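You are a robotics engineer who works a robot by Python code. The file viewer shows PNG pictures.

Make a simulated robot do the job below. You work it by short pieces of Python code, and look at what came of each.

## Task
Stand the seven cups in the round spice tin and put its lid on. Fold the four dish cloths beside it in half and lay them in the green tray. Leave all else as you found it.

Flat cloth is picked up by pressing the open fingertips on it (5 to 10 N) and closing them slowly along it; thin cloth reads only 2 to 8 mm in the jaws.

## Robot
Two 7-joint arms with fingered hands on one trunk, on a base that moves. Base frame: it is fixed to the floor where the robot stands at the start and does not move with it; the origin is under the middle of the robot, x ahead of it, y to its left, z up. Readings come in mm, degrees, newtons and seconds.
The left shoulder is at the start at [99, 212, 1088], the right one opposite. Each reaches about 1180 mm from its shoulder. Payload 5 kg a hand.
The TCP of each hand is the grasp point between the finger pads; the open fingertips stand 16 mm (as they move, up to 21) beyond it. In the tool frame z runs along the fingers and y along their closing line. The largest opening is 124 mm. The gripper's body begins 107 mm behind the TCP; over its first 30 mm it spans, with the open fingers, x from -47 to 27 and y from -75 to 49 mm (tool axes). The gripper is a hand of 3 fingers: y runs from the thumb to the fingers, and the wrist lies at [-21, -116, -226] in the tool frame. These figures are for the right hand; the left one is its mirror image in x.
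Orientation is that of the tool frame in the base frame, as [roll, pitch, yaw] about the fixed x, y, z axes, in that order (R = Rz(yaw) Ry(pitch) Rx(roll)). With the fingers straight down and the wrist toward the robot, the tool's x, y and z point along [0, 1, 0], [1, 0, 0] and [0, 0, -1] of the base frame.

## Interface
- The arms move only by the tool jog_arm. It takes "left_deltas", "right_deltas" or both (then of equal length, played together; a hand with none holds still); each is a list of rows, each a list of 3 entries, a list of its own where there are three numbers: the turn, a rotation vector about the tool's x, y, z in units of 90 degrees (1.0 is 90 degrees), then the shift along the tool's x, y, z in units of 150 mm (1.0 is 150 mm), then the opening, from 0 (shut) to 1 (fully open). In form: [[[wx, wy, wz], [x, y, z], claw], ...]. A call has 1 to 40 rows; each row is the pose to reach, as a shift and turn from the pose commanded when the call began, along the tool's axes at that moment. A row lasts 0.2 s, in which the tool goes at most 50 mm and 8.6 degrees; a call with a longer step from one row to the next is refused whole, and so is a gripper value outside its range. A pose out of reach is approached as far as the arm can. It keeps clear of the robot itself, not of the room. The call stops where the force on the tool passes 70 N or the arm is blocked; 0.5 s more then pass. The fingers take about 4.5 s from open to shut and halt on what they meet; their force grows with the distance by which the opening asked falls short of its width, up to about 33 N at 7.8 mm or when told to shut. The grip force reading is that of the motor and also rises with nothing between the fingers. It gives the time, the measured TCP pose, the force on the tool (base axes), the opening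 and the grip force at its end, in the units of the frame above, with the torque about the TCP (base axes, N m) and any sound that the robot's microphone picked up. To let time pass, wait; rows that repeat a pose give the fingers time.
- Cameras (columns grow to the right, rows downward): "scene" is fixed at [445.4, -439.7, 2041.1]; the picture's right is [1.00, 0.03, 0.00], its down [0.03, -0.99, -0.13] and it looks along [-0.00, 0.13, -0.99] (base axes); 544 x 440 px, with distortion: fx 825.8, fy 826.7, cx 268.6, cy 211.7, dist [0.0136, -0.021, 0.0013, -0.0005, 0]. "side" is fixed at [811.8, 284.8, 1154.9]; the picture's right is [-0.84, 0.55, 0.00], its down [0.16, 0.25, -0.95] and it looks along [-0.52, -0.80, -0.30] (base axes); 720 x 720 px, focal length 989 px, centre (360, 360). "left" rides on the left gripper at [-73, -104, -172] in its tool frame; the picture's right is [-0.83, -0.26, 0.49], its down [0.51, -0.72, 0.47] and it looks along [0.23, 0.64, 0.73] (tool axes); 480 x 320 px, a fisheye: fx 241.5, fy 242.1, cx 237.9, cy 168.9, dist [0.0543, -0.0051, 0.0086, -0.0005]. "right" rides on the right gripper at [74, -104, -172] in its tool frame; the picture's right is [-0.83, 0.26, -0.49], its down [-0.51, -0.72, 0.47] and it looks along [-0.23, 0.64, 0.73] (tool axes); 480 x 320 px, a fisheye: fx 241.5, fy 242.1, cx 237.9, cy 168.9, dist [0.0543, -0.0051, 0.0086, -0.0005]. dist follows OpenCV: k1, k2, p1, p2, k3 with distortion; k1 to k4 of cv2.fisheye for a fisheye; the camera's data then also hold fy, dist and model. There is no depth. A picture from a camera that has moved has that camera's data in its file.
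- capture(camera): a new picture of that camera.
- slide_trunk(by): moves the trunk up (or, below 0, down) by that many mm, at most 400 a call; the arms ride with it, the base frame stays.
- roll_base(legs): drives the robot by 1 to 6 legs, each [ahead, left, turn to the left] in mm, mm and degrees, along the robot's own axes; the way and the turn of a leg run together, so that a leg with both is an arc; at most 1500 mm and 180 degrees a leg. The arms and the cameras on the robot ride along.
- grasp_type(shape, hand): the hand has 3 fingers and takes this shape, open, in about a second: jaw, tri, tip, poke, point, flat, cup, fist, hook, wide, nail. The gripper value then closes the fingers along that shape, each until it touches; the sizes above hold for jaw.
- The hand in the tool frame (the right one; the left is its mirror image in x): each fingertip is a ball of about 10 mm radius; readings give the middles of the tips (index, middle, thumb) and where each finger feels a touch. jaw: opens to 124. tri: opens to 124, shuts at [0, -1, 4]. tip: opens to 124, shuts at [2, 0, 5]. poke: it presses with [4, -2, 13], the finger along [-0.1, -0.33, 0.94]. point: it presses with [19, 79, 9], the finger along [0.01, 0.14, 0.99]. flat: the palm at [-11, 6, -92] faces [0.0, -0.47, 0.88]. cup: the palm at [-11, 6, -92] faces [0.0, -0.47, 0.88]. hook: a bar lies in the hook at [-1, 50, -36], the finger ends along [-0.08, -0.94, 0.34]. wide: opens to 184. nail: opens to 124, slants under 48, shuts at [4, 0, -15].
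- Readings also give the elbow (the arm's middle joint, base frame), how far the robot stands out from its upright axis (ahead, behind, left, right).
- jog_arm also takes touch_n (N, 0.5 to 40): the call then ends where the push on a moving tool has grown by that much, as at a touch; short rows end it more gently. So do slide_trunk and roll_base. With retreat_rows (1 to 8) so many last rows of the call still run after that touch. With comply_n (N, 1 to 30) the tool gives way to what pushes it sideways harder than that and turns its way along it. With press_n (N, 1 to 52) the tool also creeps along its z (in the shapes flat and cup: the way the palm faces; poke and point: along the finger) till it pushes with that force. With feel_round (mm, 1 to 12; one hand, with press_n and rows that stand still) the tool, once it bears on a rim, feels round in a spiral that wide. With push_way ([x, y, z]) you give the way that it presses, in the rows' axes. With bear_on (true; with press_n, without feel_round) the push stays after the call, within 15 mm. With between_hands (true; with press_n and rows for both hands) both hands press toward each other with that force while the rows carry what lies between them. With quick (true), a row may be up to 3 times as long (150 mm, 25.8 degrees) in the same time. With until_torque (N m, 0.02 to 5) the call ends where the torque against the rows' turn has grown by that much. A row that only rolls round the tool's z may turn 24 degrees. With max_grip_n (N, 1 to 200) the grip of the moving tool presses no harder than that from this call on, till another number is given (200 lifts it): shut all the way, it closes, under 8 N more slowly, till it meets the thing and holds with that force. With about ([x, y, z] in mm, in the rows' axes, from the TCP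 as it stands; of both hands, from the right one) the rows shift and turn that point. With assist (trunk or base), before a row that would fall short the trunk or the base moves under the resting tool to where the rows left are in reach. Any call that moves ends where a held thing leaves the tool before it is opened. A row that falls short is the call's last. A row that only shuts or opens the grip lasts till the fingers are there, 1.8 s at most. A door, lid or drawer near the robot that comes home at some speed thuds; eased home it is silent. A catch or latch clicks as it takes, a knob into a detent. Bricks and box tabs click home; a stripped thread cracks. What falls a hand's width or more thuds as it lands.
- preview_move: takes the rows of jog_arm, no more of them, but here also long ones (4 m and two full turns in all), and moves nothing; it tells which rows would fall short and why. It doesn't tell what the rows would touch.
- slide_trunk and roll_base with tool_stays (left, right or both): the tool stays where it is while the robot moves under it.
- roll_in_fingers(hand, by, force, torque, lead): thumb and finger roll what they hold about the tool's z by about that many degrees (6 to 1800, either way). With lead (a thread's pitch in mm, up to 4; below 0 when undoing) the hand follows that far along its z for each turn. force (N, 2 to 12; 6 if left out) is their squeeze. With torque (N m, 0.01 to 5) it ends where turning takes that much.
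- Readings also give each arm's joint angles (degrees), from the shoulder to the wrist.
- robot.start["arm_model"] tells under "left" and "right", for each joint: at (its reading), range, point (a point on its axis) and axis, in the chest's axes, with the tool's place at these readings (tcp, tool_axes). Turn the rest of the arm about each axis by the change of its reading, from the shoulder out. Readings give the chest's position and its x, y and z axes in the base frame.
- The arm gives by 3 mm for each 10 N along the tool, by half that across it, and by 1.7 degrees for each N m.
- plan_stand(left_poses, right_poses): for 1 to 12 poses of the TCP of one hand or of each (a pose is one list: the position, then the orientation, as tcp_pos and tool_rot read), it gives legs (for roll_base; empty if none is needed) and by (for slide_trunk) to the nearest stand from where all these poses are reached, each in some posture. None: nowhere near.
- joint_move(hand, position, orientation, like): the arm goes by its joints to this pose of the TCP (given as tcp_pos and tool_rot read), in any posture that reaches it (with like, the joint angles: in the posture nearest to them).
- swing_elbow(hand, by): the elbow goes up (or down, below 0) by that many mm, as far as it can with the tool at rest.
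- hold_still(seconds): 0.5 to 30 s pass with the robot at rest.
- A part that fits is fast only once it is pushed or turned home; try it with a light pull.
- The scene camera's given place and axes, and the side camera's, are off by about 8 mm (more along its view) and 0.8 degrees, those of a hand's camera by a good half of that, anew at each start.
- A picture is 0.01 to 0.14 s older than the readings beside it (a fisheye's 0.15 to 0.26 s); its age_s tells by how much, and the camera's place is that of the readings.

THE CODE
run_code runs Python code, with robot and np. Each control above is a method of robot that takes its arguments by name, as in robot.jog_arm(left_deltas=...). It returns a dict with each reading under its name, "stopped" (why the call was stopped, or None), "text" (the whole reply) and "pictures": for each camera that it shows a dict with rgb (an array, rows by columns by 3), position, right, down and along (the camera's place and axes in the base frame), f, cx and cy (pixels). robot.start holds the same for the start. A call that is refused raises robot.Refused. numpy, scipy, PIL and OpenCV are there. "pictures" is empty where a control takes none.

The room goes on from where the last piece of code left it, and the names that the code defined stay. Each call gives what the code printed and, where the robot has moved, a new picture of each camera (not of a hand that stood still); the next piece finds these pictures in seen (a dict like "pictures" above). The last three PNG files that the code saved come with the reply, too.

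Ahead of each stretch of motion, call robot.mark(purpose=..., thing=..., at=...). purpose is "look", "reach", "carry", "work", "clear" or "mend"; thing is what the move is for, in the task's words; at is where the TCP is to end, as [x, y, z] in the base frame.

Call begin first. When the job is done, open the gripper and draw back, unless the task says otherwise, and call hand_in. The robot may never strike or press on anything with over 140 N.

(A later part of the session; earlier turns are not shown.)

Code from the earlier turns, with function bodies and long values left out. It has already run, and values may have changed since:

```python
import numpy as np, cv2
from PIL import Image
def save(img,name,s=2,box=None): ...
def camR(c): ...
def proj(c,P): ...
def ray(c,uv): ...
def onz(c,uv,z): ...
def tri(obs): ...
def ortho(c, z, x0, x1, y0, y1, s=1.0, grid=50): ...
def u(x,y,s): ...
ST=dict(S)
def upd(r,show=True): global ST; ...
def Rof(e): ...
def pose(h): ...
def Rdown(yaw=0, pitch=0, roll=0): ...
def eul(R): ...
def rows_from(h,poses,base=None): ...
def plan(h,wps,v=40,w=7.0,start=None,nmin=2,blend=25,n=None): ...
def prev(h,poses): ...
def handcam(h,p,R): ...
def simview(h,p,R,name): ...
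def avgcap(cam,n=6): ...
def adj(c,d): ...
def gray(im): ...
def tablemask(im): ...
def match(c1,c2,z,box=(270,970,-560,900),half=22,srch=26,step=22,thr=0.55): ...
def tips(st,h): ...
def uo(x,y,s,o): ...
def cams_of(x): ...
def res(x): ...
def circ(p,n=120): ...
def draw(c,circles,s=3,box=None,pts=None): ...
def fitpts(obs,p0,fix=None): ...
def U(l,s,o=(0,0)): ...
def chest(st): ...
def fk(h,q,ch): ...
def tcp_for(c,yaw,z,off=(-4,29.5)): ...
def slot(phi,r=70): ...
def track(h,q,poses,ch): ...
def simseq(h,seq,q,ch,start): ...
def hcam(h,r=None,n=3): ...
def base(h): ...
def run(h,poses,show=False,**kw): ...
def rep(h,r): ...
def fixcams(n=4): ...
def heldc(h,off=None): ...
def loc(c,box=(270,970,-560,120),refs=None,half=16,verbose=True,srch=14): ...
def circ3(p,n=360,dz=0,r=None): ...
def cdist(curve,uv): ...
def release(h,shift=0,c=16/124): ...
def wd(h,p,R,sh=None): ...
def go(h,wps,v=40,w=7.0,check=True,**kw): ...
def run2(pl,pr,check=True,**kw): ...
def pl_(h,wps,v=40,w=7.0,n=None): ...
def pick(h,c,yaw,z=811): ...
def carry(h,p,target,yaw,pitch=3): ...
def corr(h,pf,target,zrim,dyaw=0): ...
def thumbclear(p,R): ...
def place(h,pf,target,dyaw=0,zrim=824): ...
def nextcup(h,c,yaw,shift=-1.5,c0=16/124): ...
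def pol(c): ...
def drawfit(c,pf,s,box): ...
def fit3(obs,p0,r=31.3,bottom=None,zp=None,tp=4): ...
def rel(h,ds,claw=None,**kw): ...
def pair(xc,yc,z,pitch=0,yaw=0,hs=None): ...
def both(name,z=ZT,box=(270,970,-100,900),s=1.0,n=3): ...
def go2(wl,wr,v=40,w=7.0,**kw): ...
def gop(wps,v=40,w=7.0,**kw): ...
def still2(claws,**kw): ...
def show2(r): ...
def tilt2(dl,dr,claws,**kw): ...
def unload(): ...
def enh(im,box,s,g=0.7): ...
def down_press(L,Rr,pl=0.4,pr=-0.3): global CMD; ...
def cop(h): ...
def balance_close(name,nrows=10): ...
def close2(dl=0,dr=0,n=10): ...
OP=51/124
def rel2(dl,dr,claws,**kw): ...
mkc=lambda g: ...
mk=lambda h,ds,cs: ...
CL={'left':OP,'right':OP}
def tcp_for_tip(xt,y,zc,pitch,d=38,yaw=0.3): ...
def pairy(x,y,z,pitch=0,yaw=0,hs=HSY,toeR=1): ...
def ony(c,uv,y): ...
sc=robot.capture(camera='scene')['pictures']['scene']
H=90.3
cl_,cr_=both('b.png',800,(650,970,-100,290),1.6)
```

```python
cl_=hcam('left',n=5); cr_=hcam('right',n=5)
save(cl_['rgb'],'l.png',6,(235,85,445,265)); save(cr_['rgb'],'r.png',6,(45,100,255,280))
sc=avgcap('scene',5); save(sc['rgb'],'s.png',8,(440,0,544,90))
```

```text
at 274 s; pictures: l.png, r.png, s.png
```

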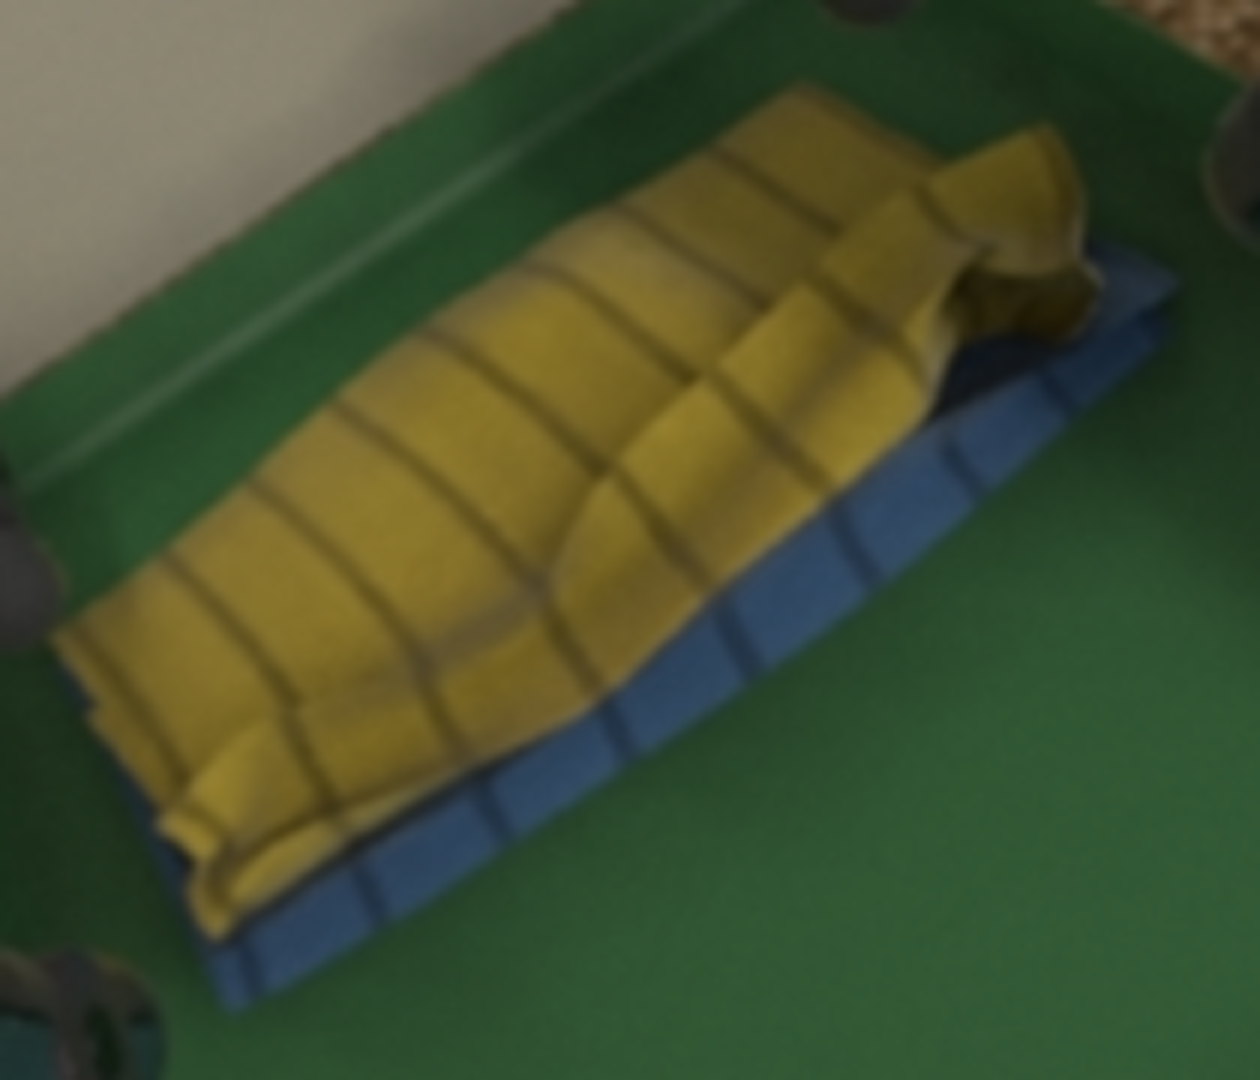

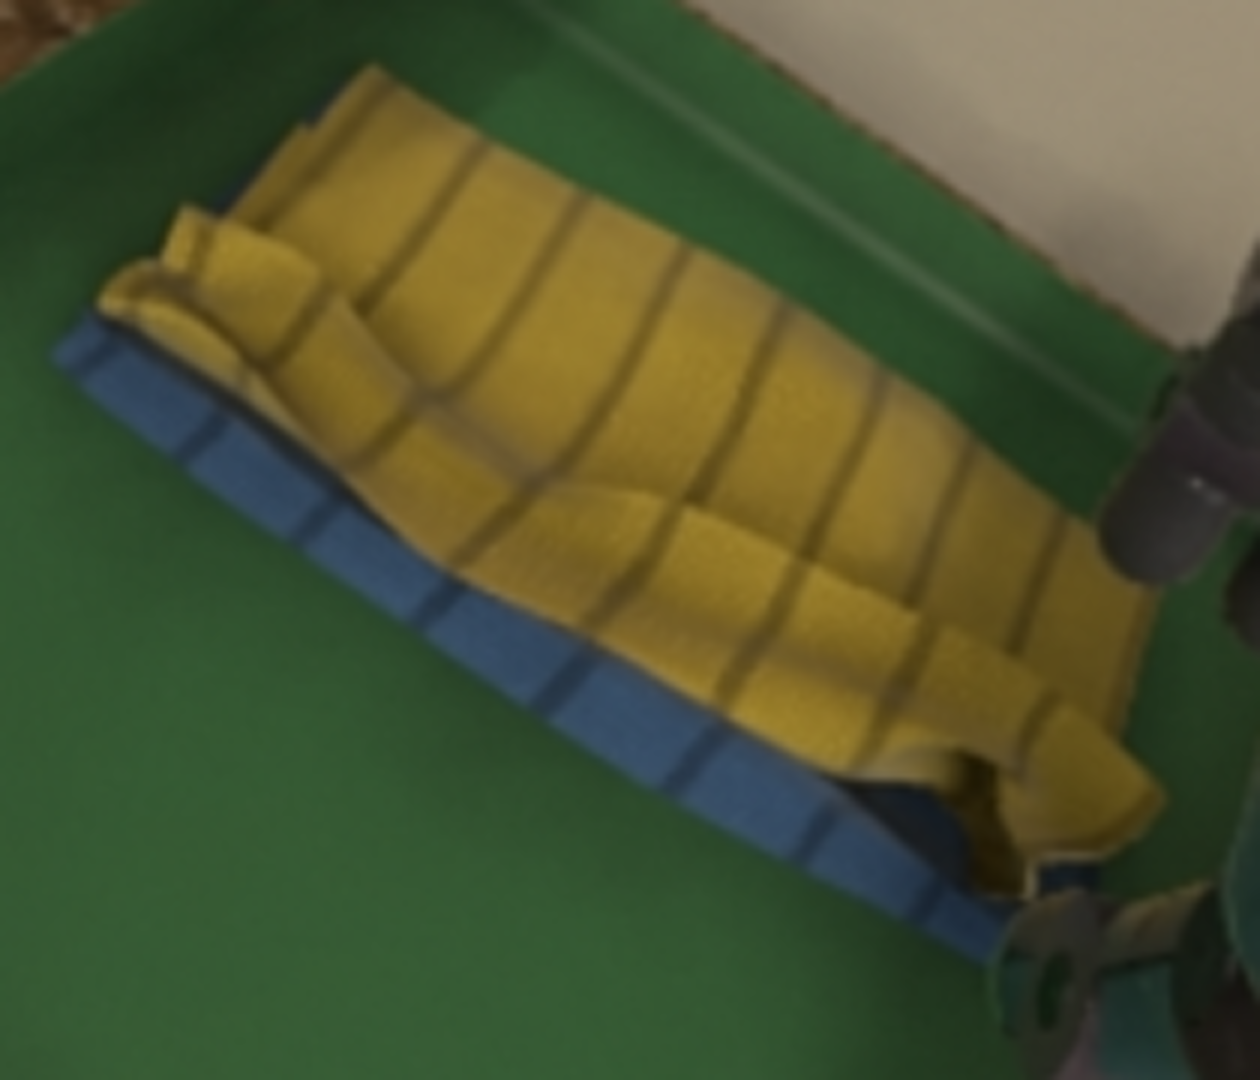

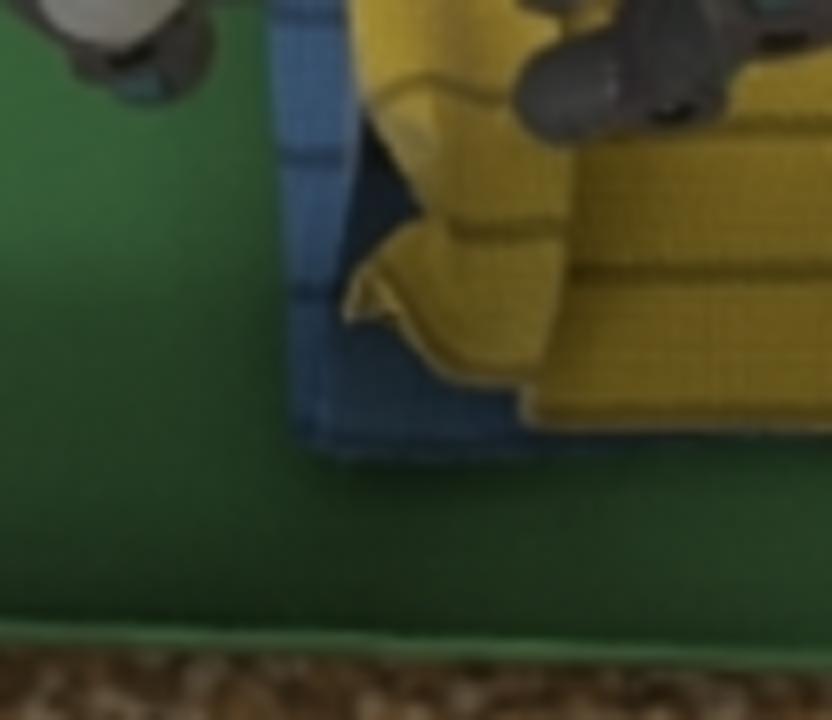

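```python
def T(a,b): 
    P,res=tri([(cl_,(235+(a[0]+.5)/6-.5,85+(a[1]+.5)/6-.5)),(cr_,(45+(b[0]+.5)/6-.5,100+(b[1]+.5)/6-.5))]); return P.round(0),res[0]
sets={'blue lip':([(255,995),(385,920),(508,835),(632,755),(755,675),(878,582),(985,492),(1075,410)],[(75,378),(182,462),(298,540),(415,625),(540,710),(672,790),(800,862),(918,920)]),
'far lip':([(178,812),(288,708),(420,665),(540,600),(612,468),(705,375),(808,283),(920,185),(1045,125)],[(205,222),(328,283),(430,402),(540,480),(683,503),(803,560),(930,620),(1052,695),(1165,795)]),
'near lip':([(225,910),(465,765),(597,695),(712,590),(825,492),(930,395)],[(125,295),(350,470),(452,565),(590,632),(722,700),(855,765)]),
'top edge':([(50,637),(72,625),(165,553),(245,483),(333,400),(425,332),(522,262),(615,205),(710,148)],[(372,66),(392,78),(487,142),(585,192),(688,245),(785,300),(883,372),(975,440),(1062,512)]),
'bottom corner':([(90,712)],[(303,127)])}
for k,(A,B) in sets.items():
    print(k)
    for a,b in zip(A,B): print('  ',*T(a,b))
print(cl_['position'],cr_['position'])
```

```text
blue lip
   [735. 205. 809.] [0.3, 0.4]
   [733. 176. 812.] [0.3, 0.4]
   [734. 149. 814.] [0.3, 0.5]
   [734. 122. 813.] [0.4, 0.6]
   [735.  95. 809.] [0.3, 0.4]
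   [735.  66. 811.] [0.4, 0.5]
   [736.  39. 811.] [0.6, 0.7]
   [739.  14. 811.] [0.6, 0.7]
far lip
   [762. 198. 836.] [0.0, 0.0]
   [765. 170. 841.] [0.3, 0.4]
   [771. 146. 820.] [0.4, 0.6]
   [771. 120. 817.] [-0.1, -0.1]
   [781.  94. 826.] [0.2, 0.3]
   [784.  68. 828.] [0.5, 0.6]
   [785.  41. 832.] [0.3, 0.3]
   [777.  15. 844.] [0.9, 1.0]
   [773. -14. 841.] [0.9, 1.0]
near lip
   [740. 197. 835.] [-0.1, -0.1]
   [748. 149. 819.] [0.1, 0.1]
   [743. 122. 822.] [0.3, 0.5]
   [746.  94. 825.] [0.4, 0.5]
   [746.  68. 829.] [0.3, 0.4]
   [748.  41. 832.] [0.4, 0.5]
top edge
   [841. 216. 813.] [-0.1, -0.1]
   [840. 210. 813.] [-0.3, -0.4]
   [844. 182. 811.] [0.0, 0.0]
   [853. 158. 806.] [-0.0, -0.0]
   [854. 130. 811.] [0.2, 0.2]
   [854. 103. 814.] [-0.1, -0.1]
   [854.  74. 814.] [0.3, 0.4]
   [856.  47. 810.] [0.3, 0.3]
   [852.  20. 810.] [0.5, 0.6]
bottom corner
   [812. 213. 815.] [0.1, 0.1]
[ 608.9  141.5 1053.7] [ 609.7   79.7 1057.5]
at 274 s; pictures: none, as the robot has not moved
```

```python
robot.mark(purpose='mend',thing='yellow dish cloth',at=[788,97,845])
g=20/124
r=go2([(np.array([780,188,846.]),Rdown(-4,3),g)],[(np.array([795,8,846.]),Rdown(2,3),g)],v=12)
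cl_=hcam('left',n=5); cr_=hcam('right',n=5)
def tipsdown(h,dz):
    p,R=pose(h); return [p+R.apply(t)+[0,0,-dz] for t in np.array(ST[h+'_fingertips'])]
FL=[(777,207,815),(780,176,820),(787,150,797),(798,92,804),(801,64,806),(802,34,810),(793,6,823),(789,-26,820)]
Image.fromarray(draw(cl_,[],5,(180,130,380,300),FL)).save('l.png'); Image.fromarray(draw(cr_,[],5,(100,130,300,300),FL)).save('r.png')
```

```text
left t 276.1 stop None pos [780.2, 188.6, 844.7] rot [176.9, -0.1, 86.2] F [-0.2, 0.0, 0.1] gap 21.8 grip 11.7 tips [[-8.6, 17.2, 3.7], [15.3, 20.0, 3.9], [0.1, -17.0, 1.9]] elbow [404.9, 583.8, 1056.0]
right pos [794.2, 7.9, 844.9] rot [177.2, -0.1, 92.0] F [-0.1, 0.3, 0.1] gap 21.8 grip 7.4 tips [[8.7, 17.2, 3.9], [-14.5, 19.4, 4.2], [0.9, -16.4, 1.2]] elbow [236.0, -96.1, 1008.0]
at 276 s; pictures: scene, right, left, side, l.png, r.png
```

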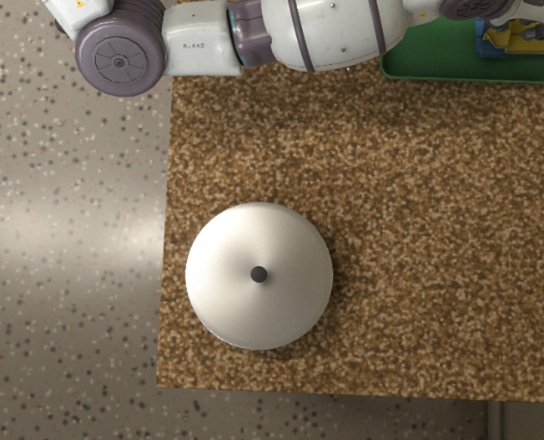

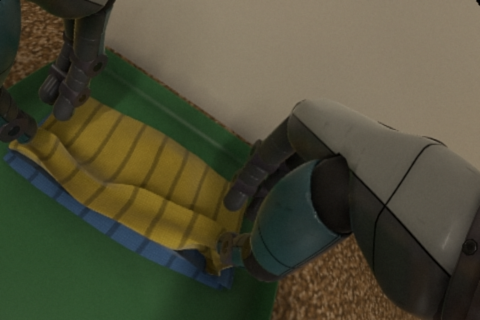

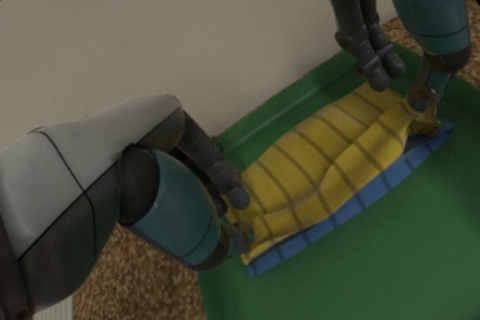

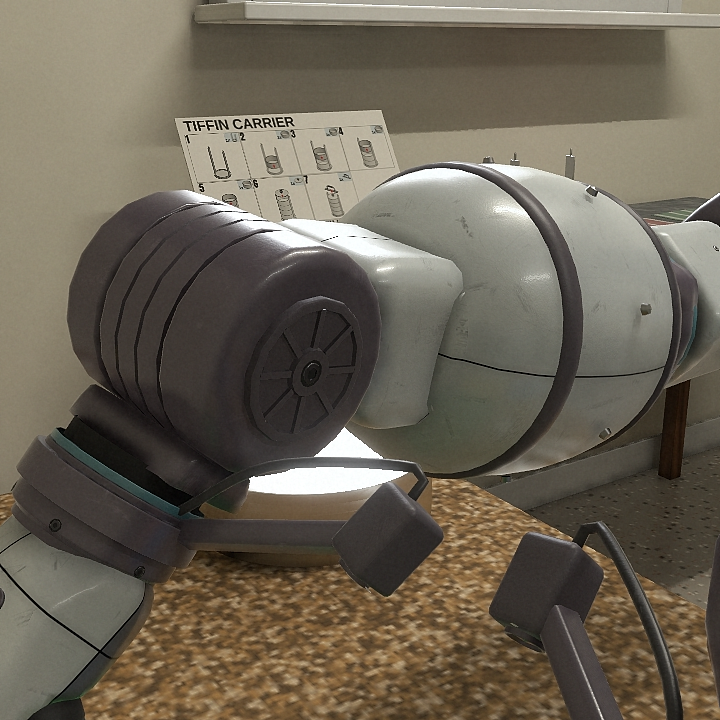

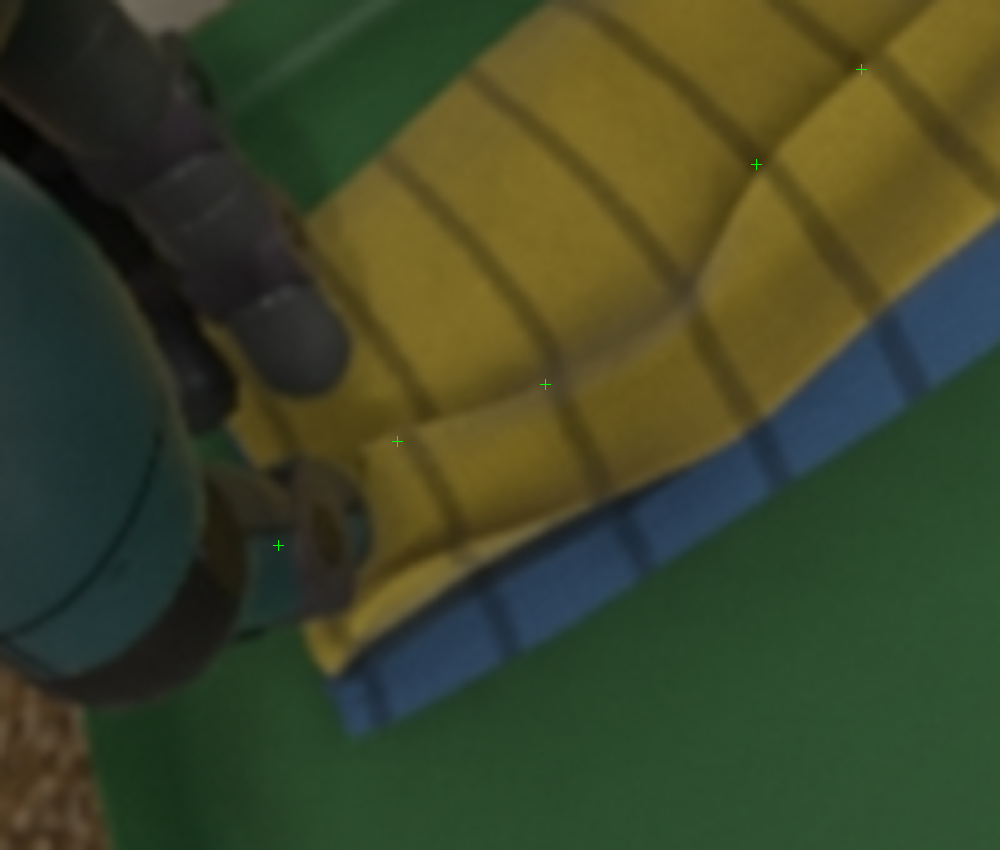

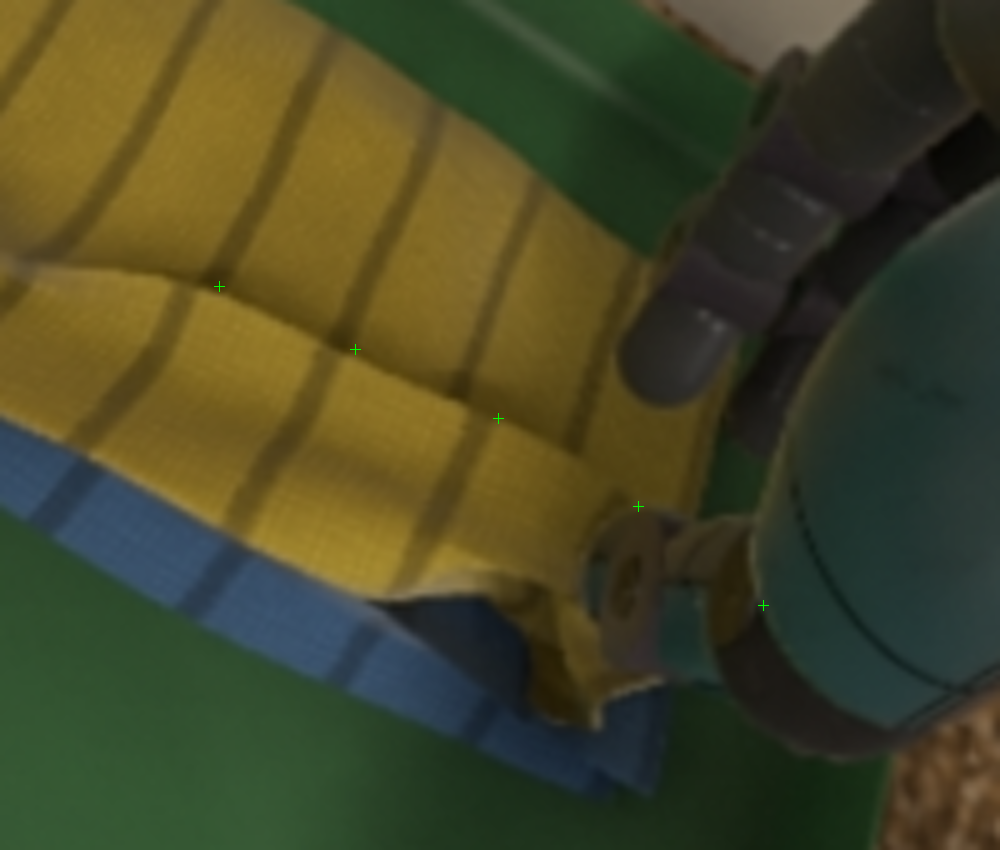

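```python
def two(o,Pold,c,uv):
    d1=np.array(Pold,float)-o; d1/=np.linalg.norm(d1); d2=ray(c,uv)[0]; A=np.zeros((3,3)); b=np.zeros(3)
    for q,d in((np.array(o),d1),(c['position'],d2)):
        M=np.eye(3)-np.outer(d,d); A+=M; b+=M@q
    return np.linalg.solve(A,b).round()
oL=np.array([608.9,141.5,1053.7]); oR=np.array([609.7,79.7,1057.5])
print(two(oL,(780,176,820),cl_,(180+412/5,130+432/5)), two(oL,(787,150,797),cl_,(180+558/5,130+380/5)), two(oL,(798,92,804),cl_,(180+770/5,130+165/5)))
print(two(oR,(793,6,823),cr_,(100+622/5,130+492/5)), two(oR,(802,34,810),cr_,(100+478/5,130+415/5)), two(oR,(801,64,806),cr_,(100+332/5,130+348/5)))
print(tipsdown('left',0),tipsdown('right',0))
```

```text
[789. 177. 806.] [790. 149. 792.] [784.  94. 823.]
[801.   4. 812.] [796.  37. 817.] [790.  66. 821.]
[array([797. , 178.9, 841.9]), array([801.4, 202.5, 841.9]), array([763.4, 189.8, 841.9])] [array([811.3,  17.2, 841.9]), array([814.3,  -5.9, 841.6]), array([777.9,   8.2, 842.9])]
at 276 s; pictures: none, as the robot has not moved
```

```python
r=go2([(np.array([784,188,811.]),Rdown(-4,3),g)],[(np.array([798,8,812.]),Rdown(2,3),g)],v=10)
print(ST['left_contact_force'],ST['right_contact_force'])
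cl_=hcam('left',n=3); cr_=hcam('right',n=3)
save(cl_['rgb'],'l.png',4,(180,60,480,310)); save(cr_['rgb'],'r.png',4,(0,70,300,320))
```

```text
left t 277.7 stop None pos [784.5, 187.9, 808.7] rot [176.9, 0.0, 86.1] F [0.1, -0.1, 0.5] gap 18.9 grip 0.1 tips [[-8.8, 19.4, 4.9], [14.8, 18.8, 4.4], [0.1, -20.6, 3.8]] elbow [398.9, 576.0, 1050.1]
right pos [796.5, 8.0, 810.8] rot [177.3, -0.1, 92.0] F [0.0, 0.2, 0.7] gap 19.1 grip 0.0 tips [[8.1, 19.2, 5.0], [-14.5, 19.4, 4.2], [0.1, -21.7, 3.7]] elbow [233.7, -87.1, 999.9]
[0.1, -0.1, 0.5] [0.0, 0.2, 0.7]
at 278 s; pictures: scene, right, left, side, l.png, r.png
```

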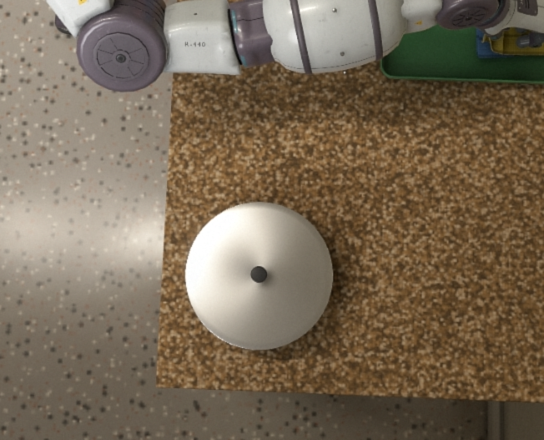

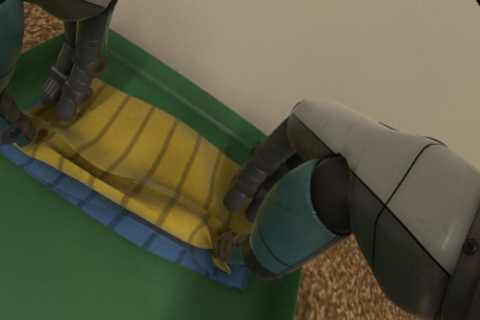

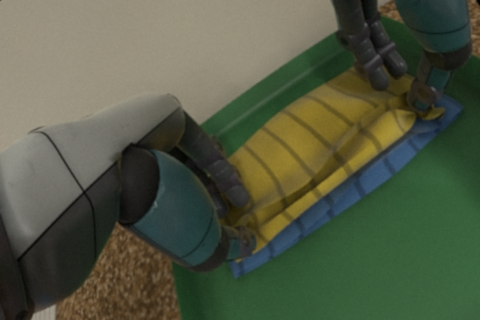

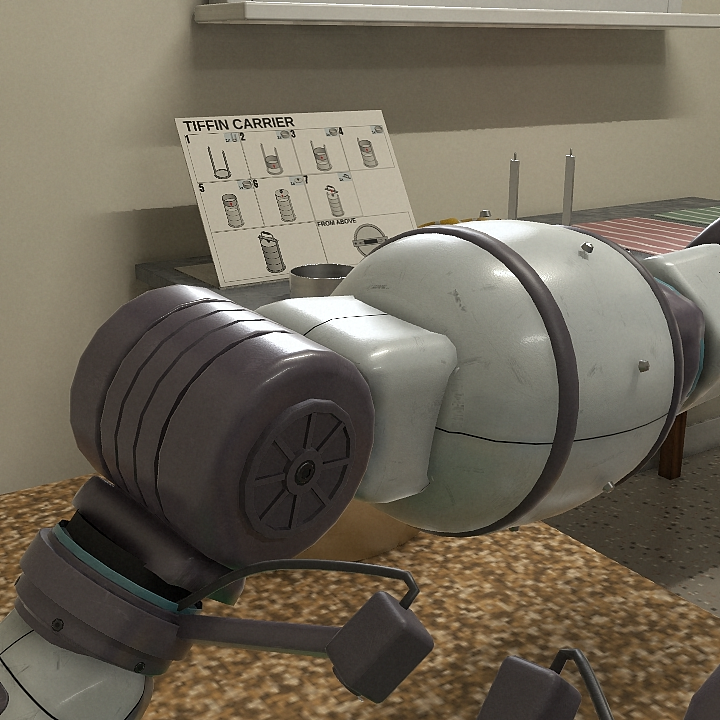

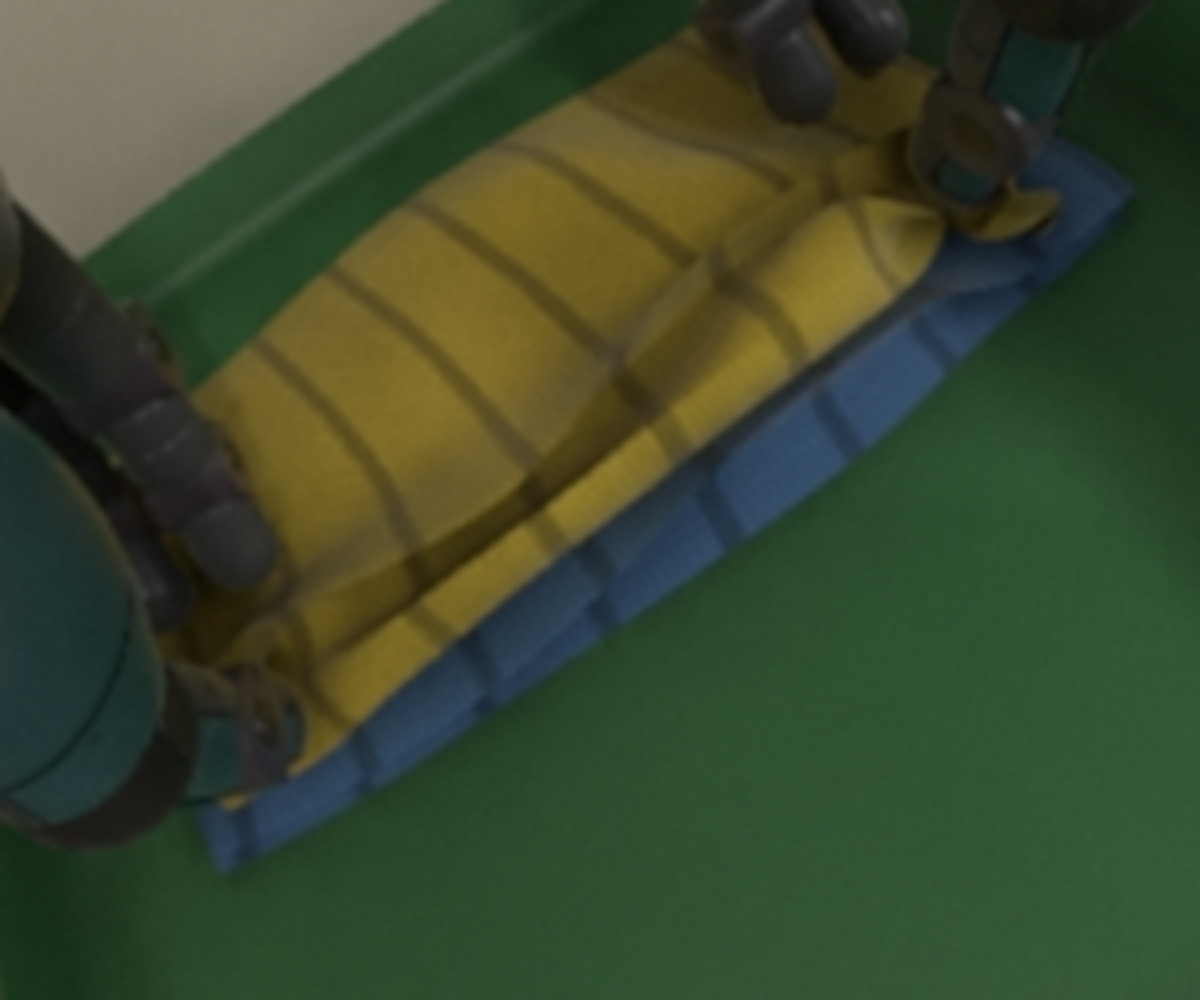

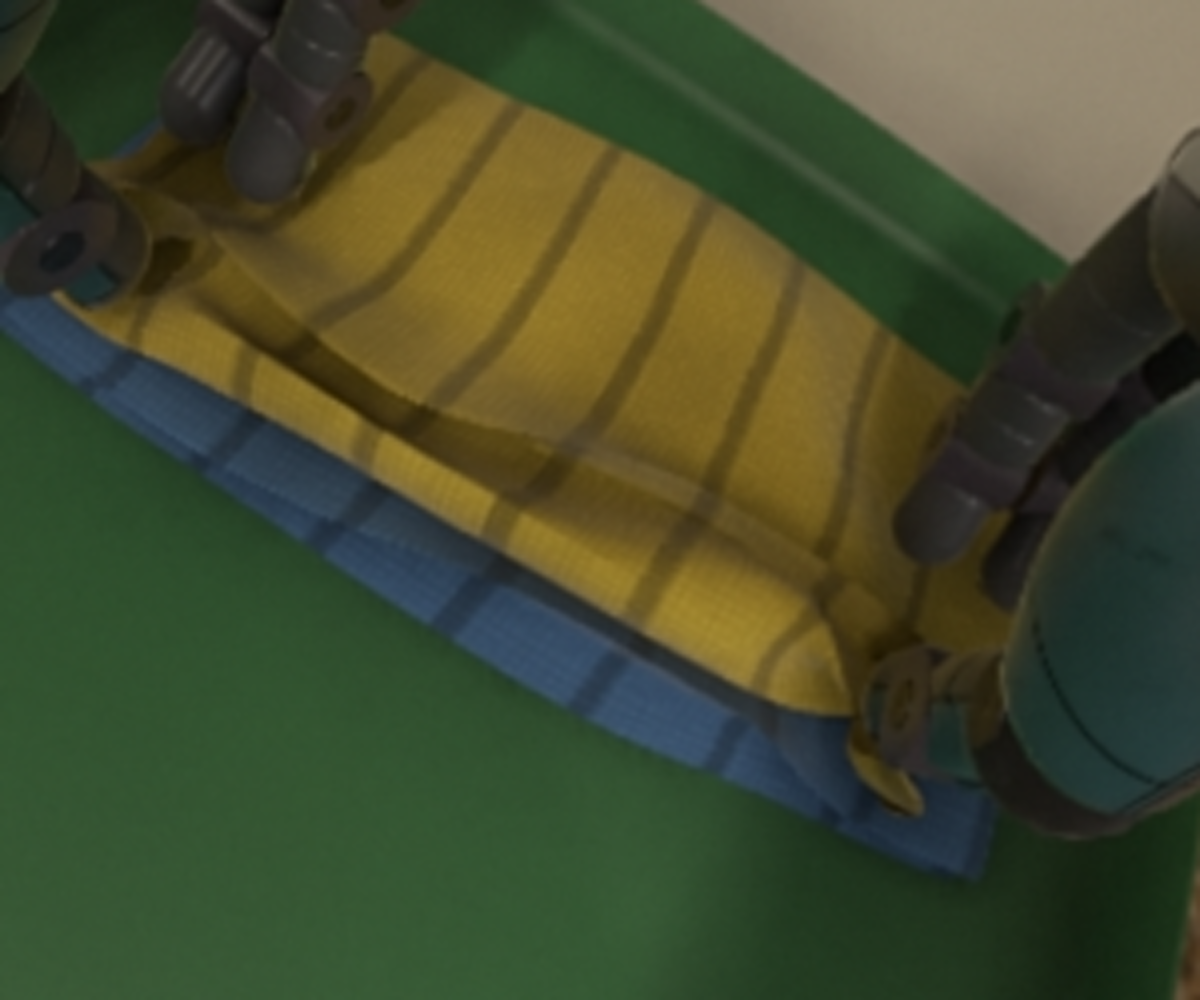

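```python
Lq=(np.array([784,188,809.]),Rdown(-4,-2)); Rq=(np.array([798,8,808.5]),Rdown(2,-2))
pl=[Lq+(c,) for c in [g,g,g*.8,g*.6,g*.4,g*.2,0,0,0]]; pr=[Rq+(c,) for c in [g,g,g*.8,g*.6,g*.4,g*.2,0,0,0]]
r=run2(pl,pr,max_grip_n=12); show2(r)
cl_=hcam('left',n=3); cr_=hcam('right',n=3)
save(cl_['rgb'],'l.png',4,(180,60,480,310)); save(cr_['rgb'],'r.png',4,(0,70,300,320))
```

```text
left t 280.6 stop None pos [784.5, 188.1, 808.0] rot [-177.9, 0.1, 86.2] F [0.1, 0.0, 0.4] gap 8.2 grip 12.3 tips [[-8.2, 11.7, 4.5], [15.0, 10.3, 3.2], [-0.6, -7.1, 2.0]] elbow [404.0, 564.0, 1059.3]
    left_mean force : [0.03, 0.09, 0.32]
    right_mean force : [-0.21, 0.18, 0.39]
right pos [796.4, 7.9, 807.8] rot [-177.7, -0.2, 92.1] F [-0.2, 0.2, 0.4] gap 6.0 grip 12.1 tips [[8.4, 9.0, 2.3], [-15.0, 10.5, 3.0], [-0.4, -4.5, 0.8]] elbow [253.1, -81.0, 1009.1]
t 280.6 stop None
  left tcp_pos [784.5, 188.1, 808.0] tool_rot [-177.9, 0.1, 86.2] contact_force [0.1, 0.0, 0.4] torque [-0.03, -0.02, -0.01] finger_gap 8.2 grasp_force 12.3 fingertips [[-8.2, 11.7, 4.5], [15.0, 10.3, 3.2], [-0.6, -7.1, 2.0]] touch None
  right tcp_pos [796.4, 7.9, 807.8] tool_rot [-177.7, -0.2, 92.1] contact_force [-0.2, 0.2, 0.4] torque [-0.05, -0.02, -0.03] finger_gap 6.0 grasp_force 12.1 fingertips [[8.4, 9.0, 2.3], [-15.0, 10.5, 3.0], [-0.4, -4.5, 0.8]] touch None
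at 281 s; pictures: scene, right, left, side, l.png, r.png
```

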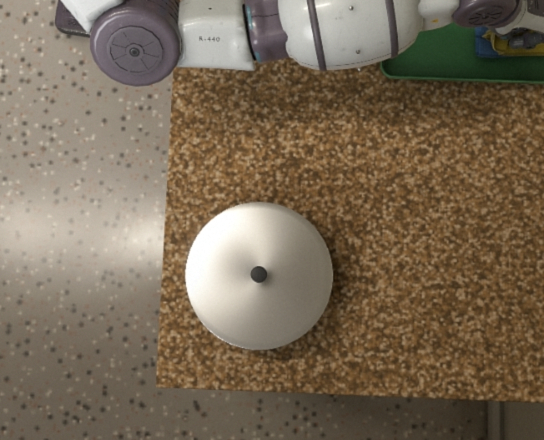

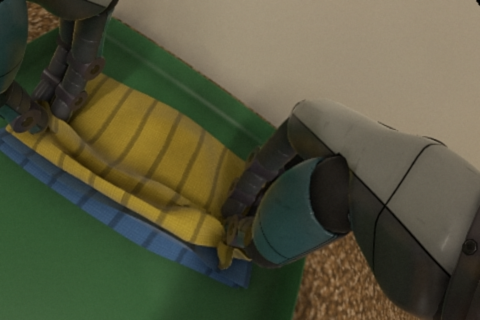

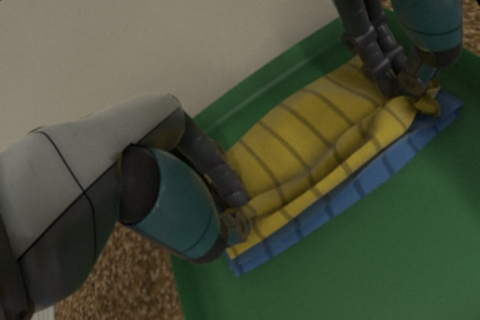

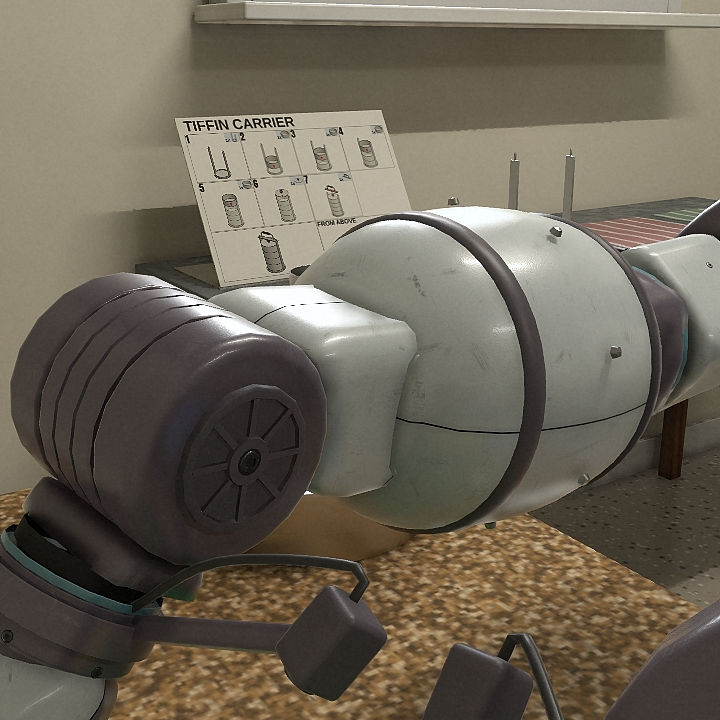

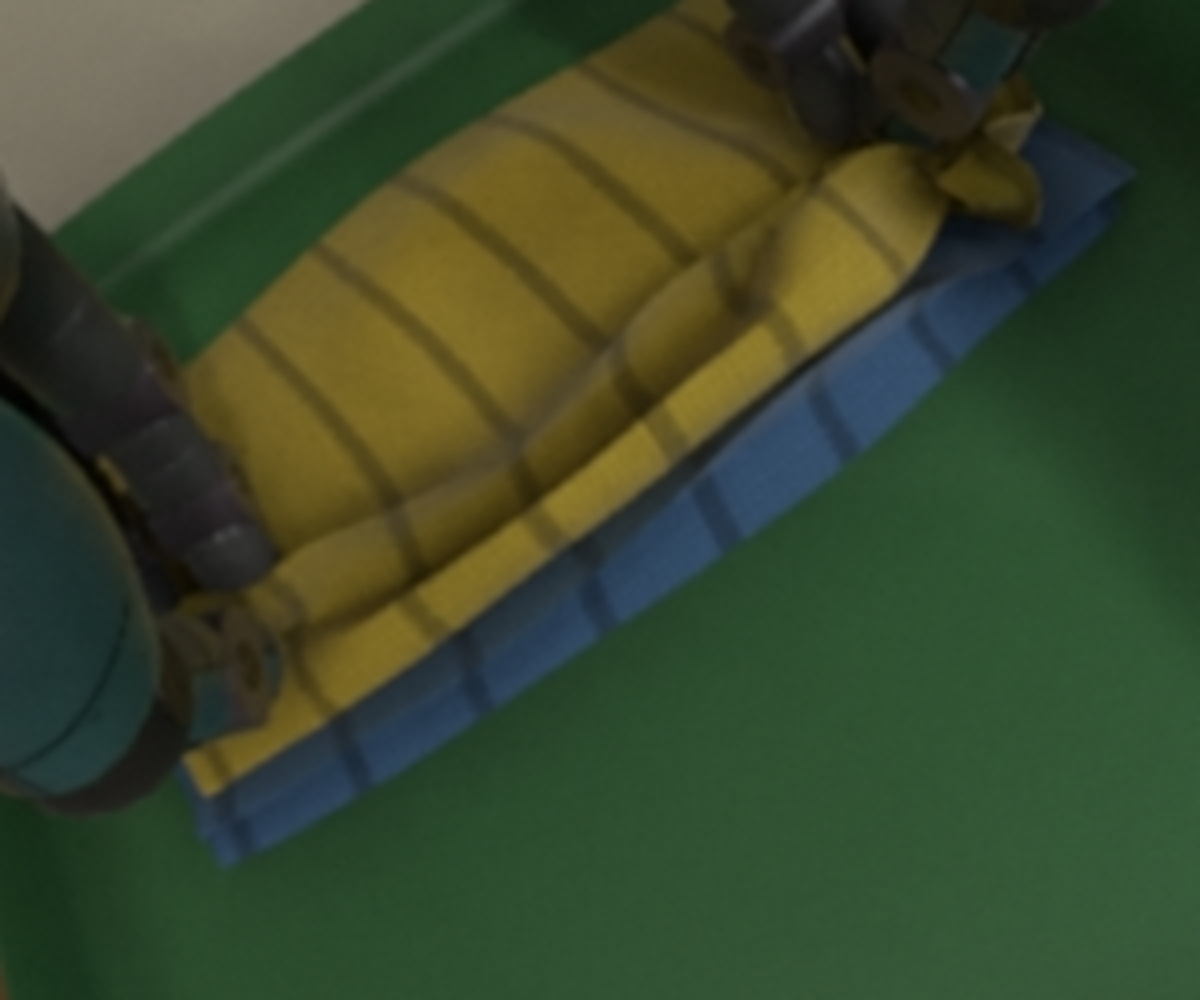

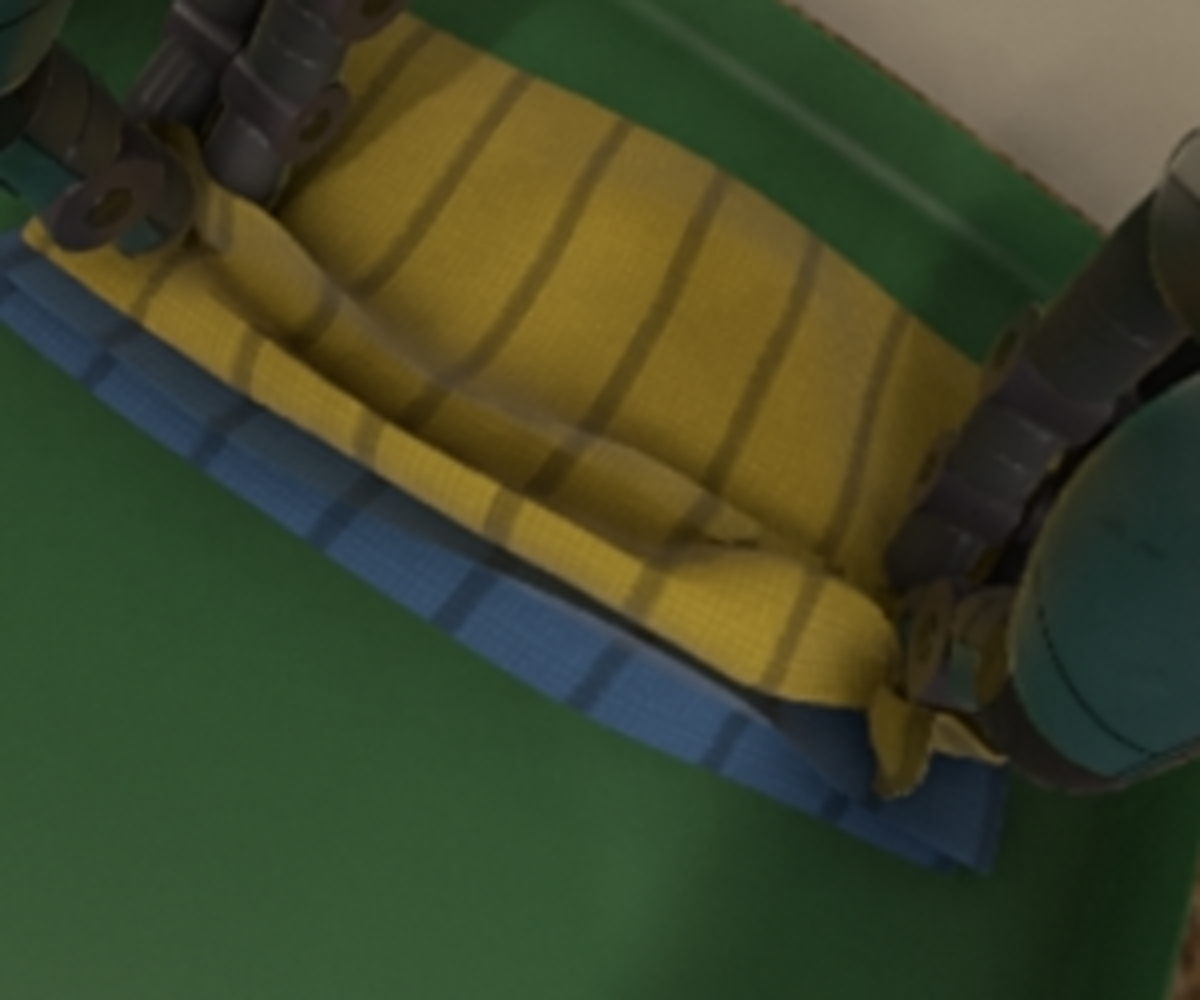

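```python
r=go2([(np.array([781,188,826.]),Rdown(-4,0),0,6),(np.array([760,188,838.]),Rdown(-4,6),0,7)],[(np.array([795,6,826.]),Rdown(2,0),0,6),(np.array([772,3,838.]),Rdown(2,6),0,7)],v=7)
print(ST['left_contact_force'],ST['right_contact_force'])
cl_=hcam('left',n=3); cr_=hcam('right',n=3)
save(cl_['rgb'],'l.png',4,(180,60,480,310)); save(cr_['rgb'],'r.png',4,(0,70,300,320))
Image.fromarray(np.concatenate([ortho(cl_,789,680,940,-80,270,1.8,50),ortho(cr_,789,680,940,-80,270,1.8,50)],1)).save('b.png')
```

```text
left t 282.0 stop stopped in row 5 (right hand): the held thing left the tool; the commanded pose is now the measured one pos [778.1, 188.8, 824.8] rot [179.6, -0.2, 86.2] F [0.1, 0.0, -0.3] gap 3.3 grip 12.1 tips [[-8.2, 10.7, 5.5], [16.8, 8.5, 3.6], [-0.8, -7.5, 1.7]] elbow [403.0, 576.0, 1055.1]
    stopped in row 5 (right hand) : the held thing left the tool; the commanded pose is now the measured one
right pos [790.3, 5.6, 826.2] rot [179.4, 0.0, 92.0] F [0.0, 0.6, -0.2] gap 0.0 grip 6.0 tips [[8.8, 9.2, 5.3], [-15.4, 8.2, 5.0], [-1.4, -8.9, 3.2]] elbow [237.9, -92.2, 1007.0]
[0.1, 0.0, -0.3] [0.0, 0.6, -0.2]
at 282 s; pictures: scene, right, left, side, l.png, r.png, b.png
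```

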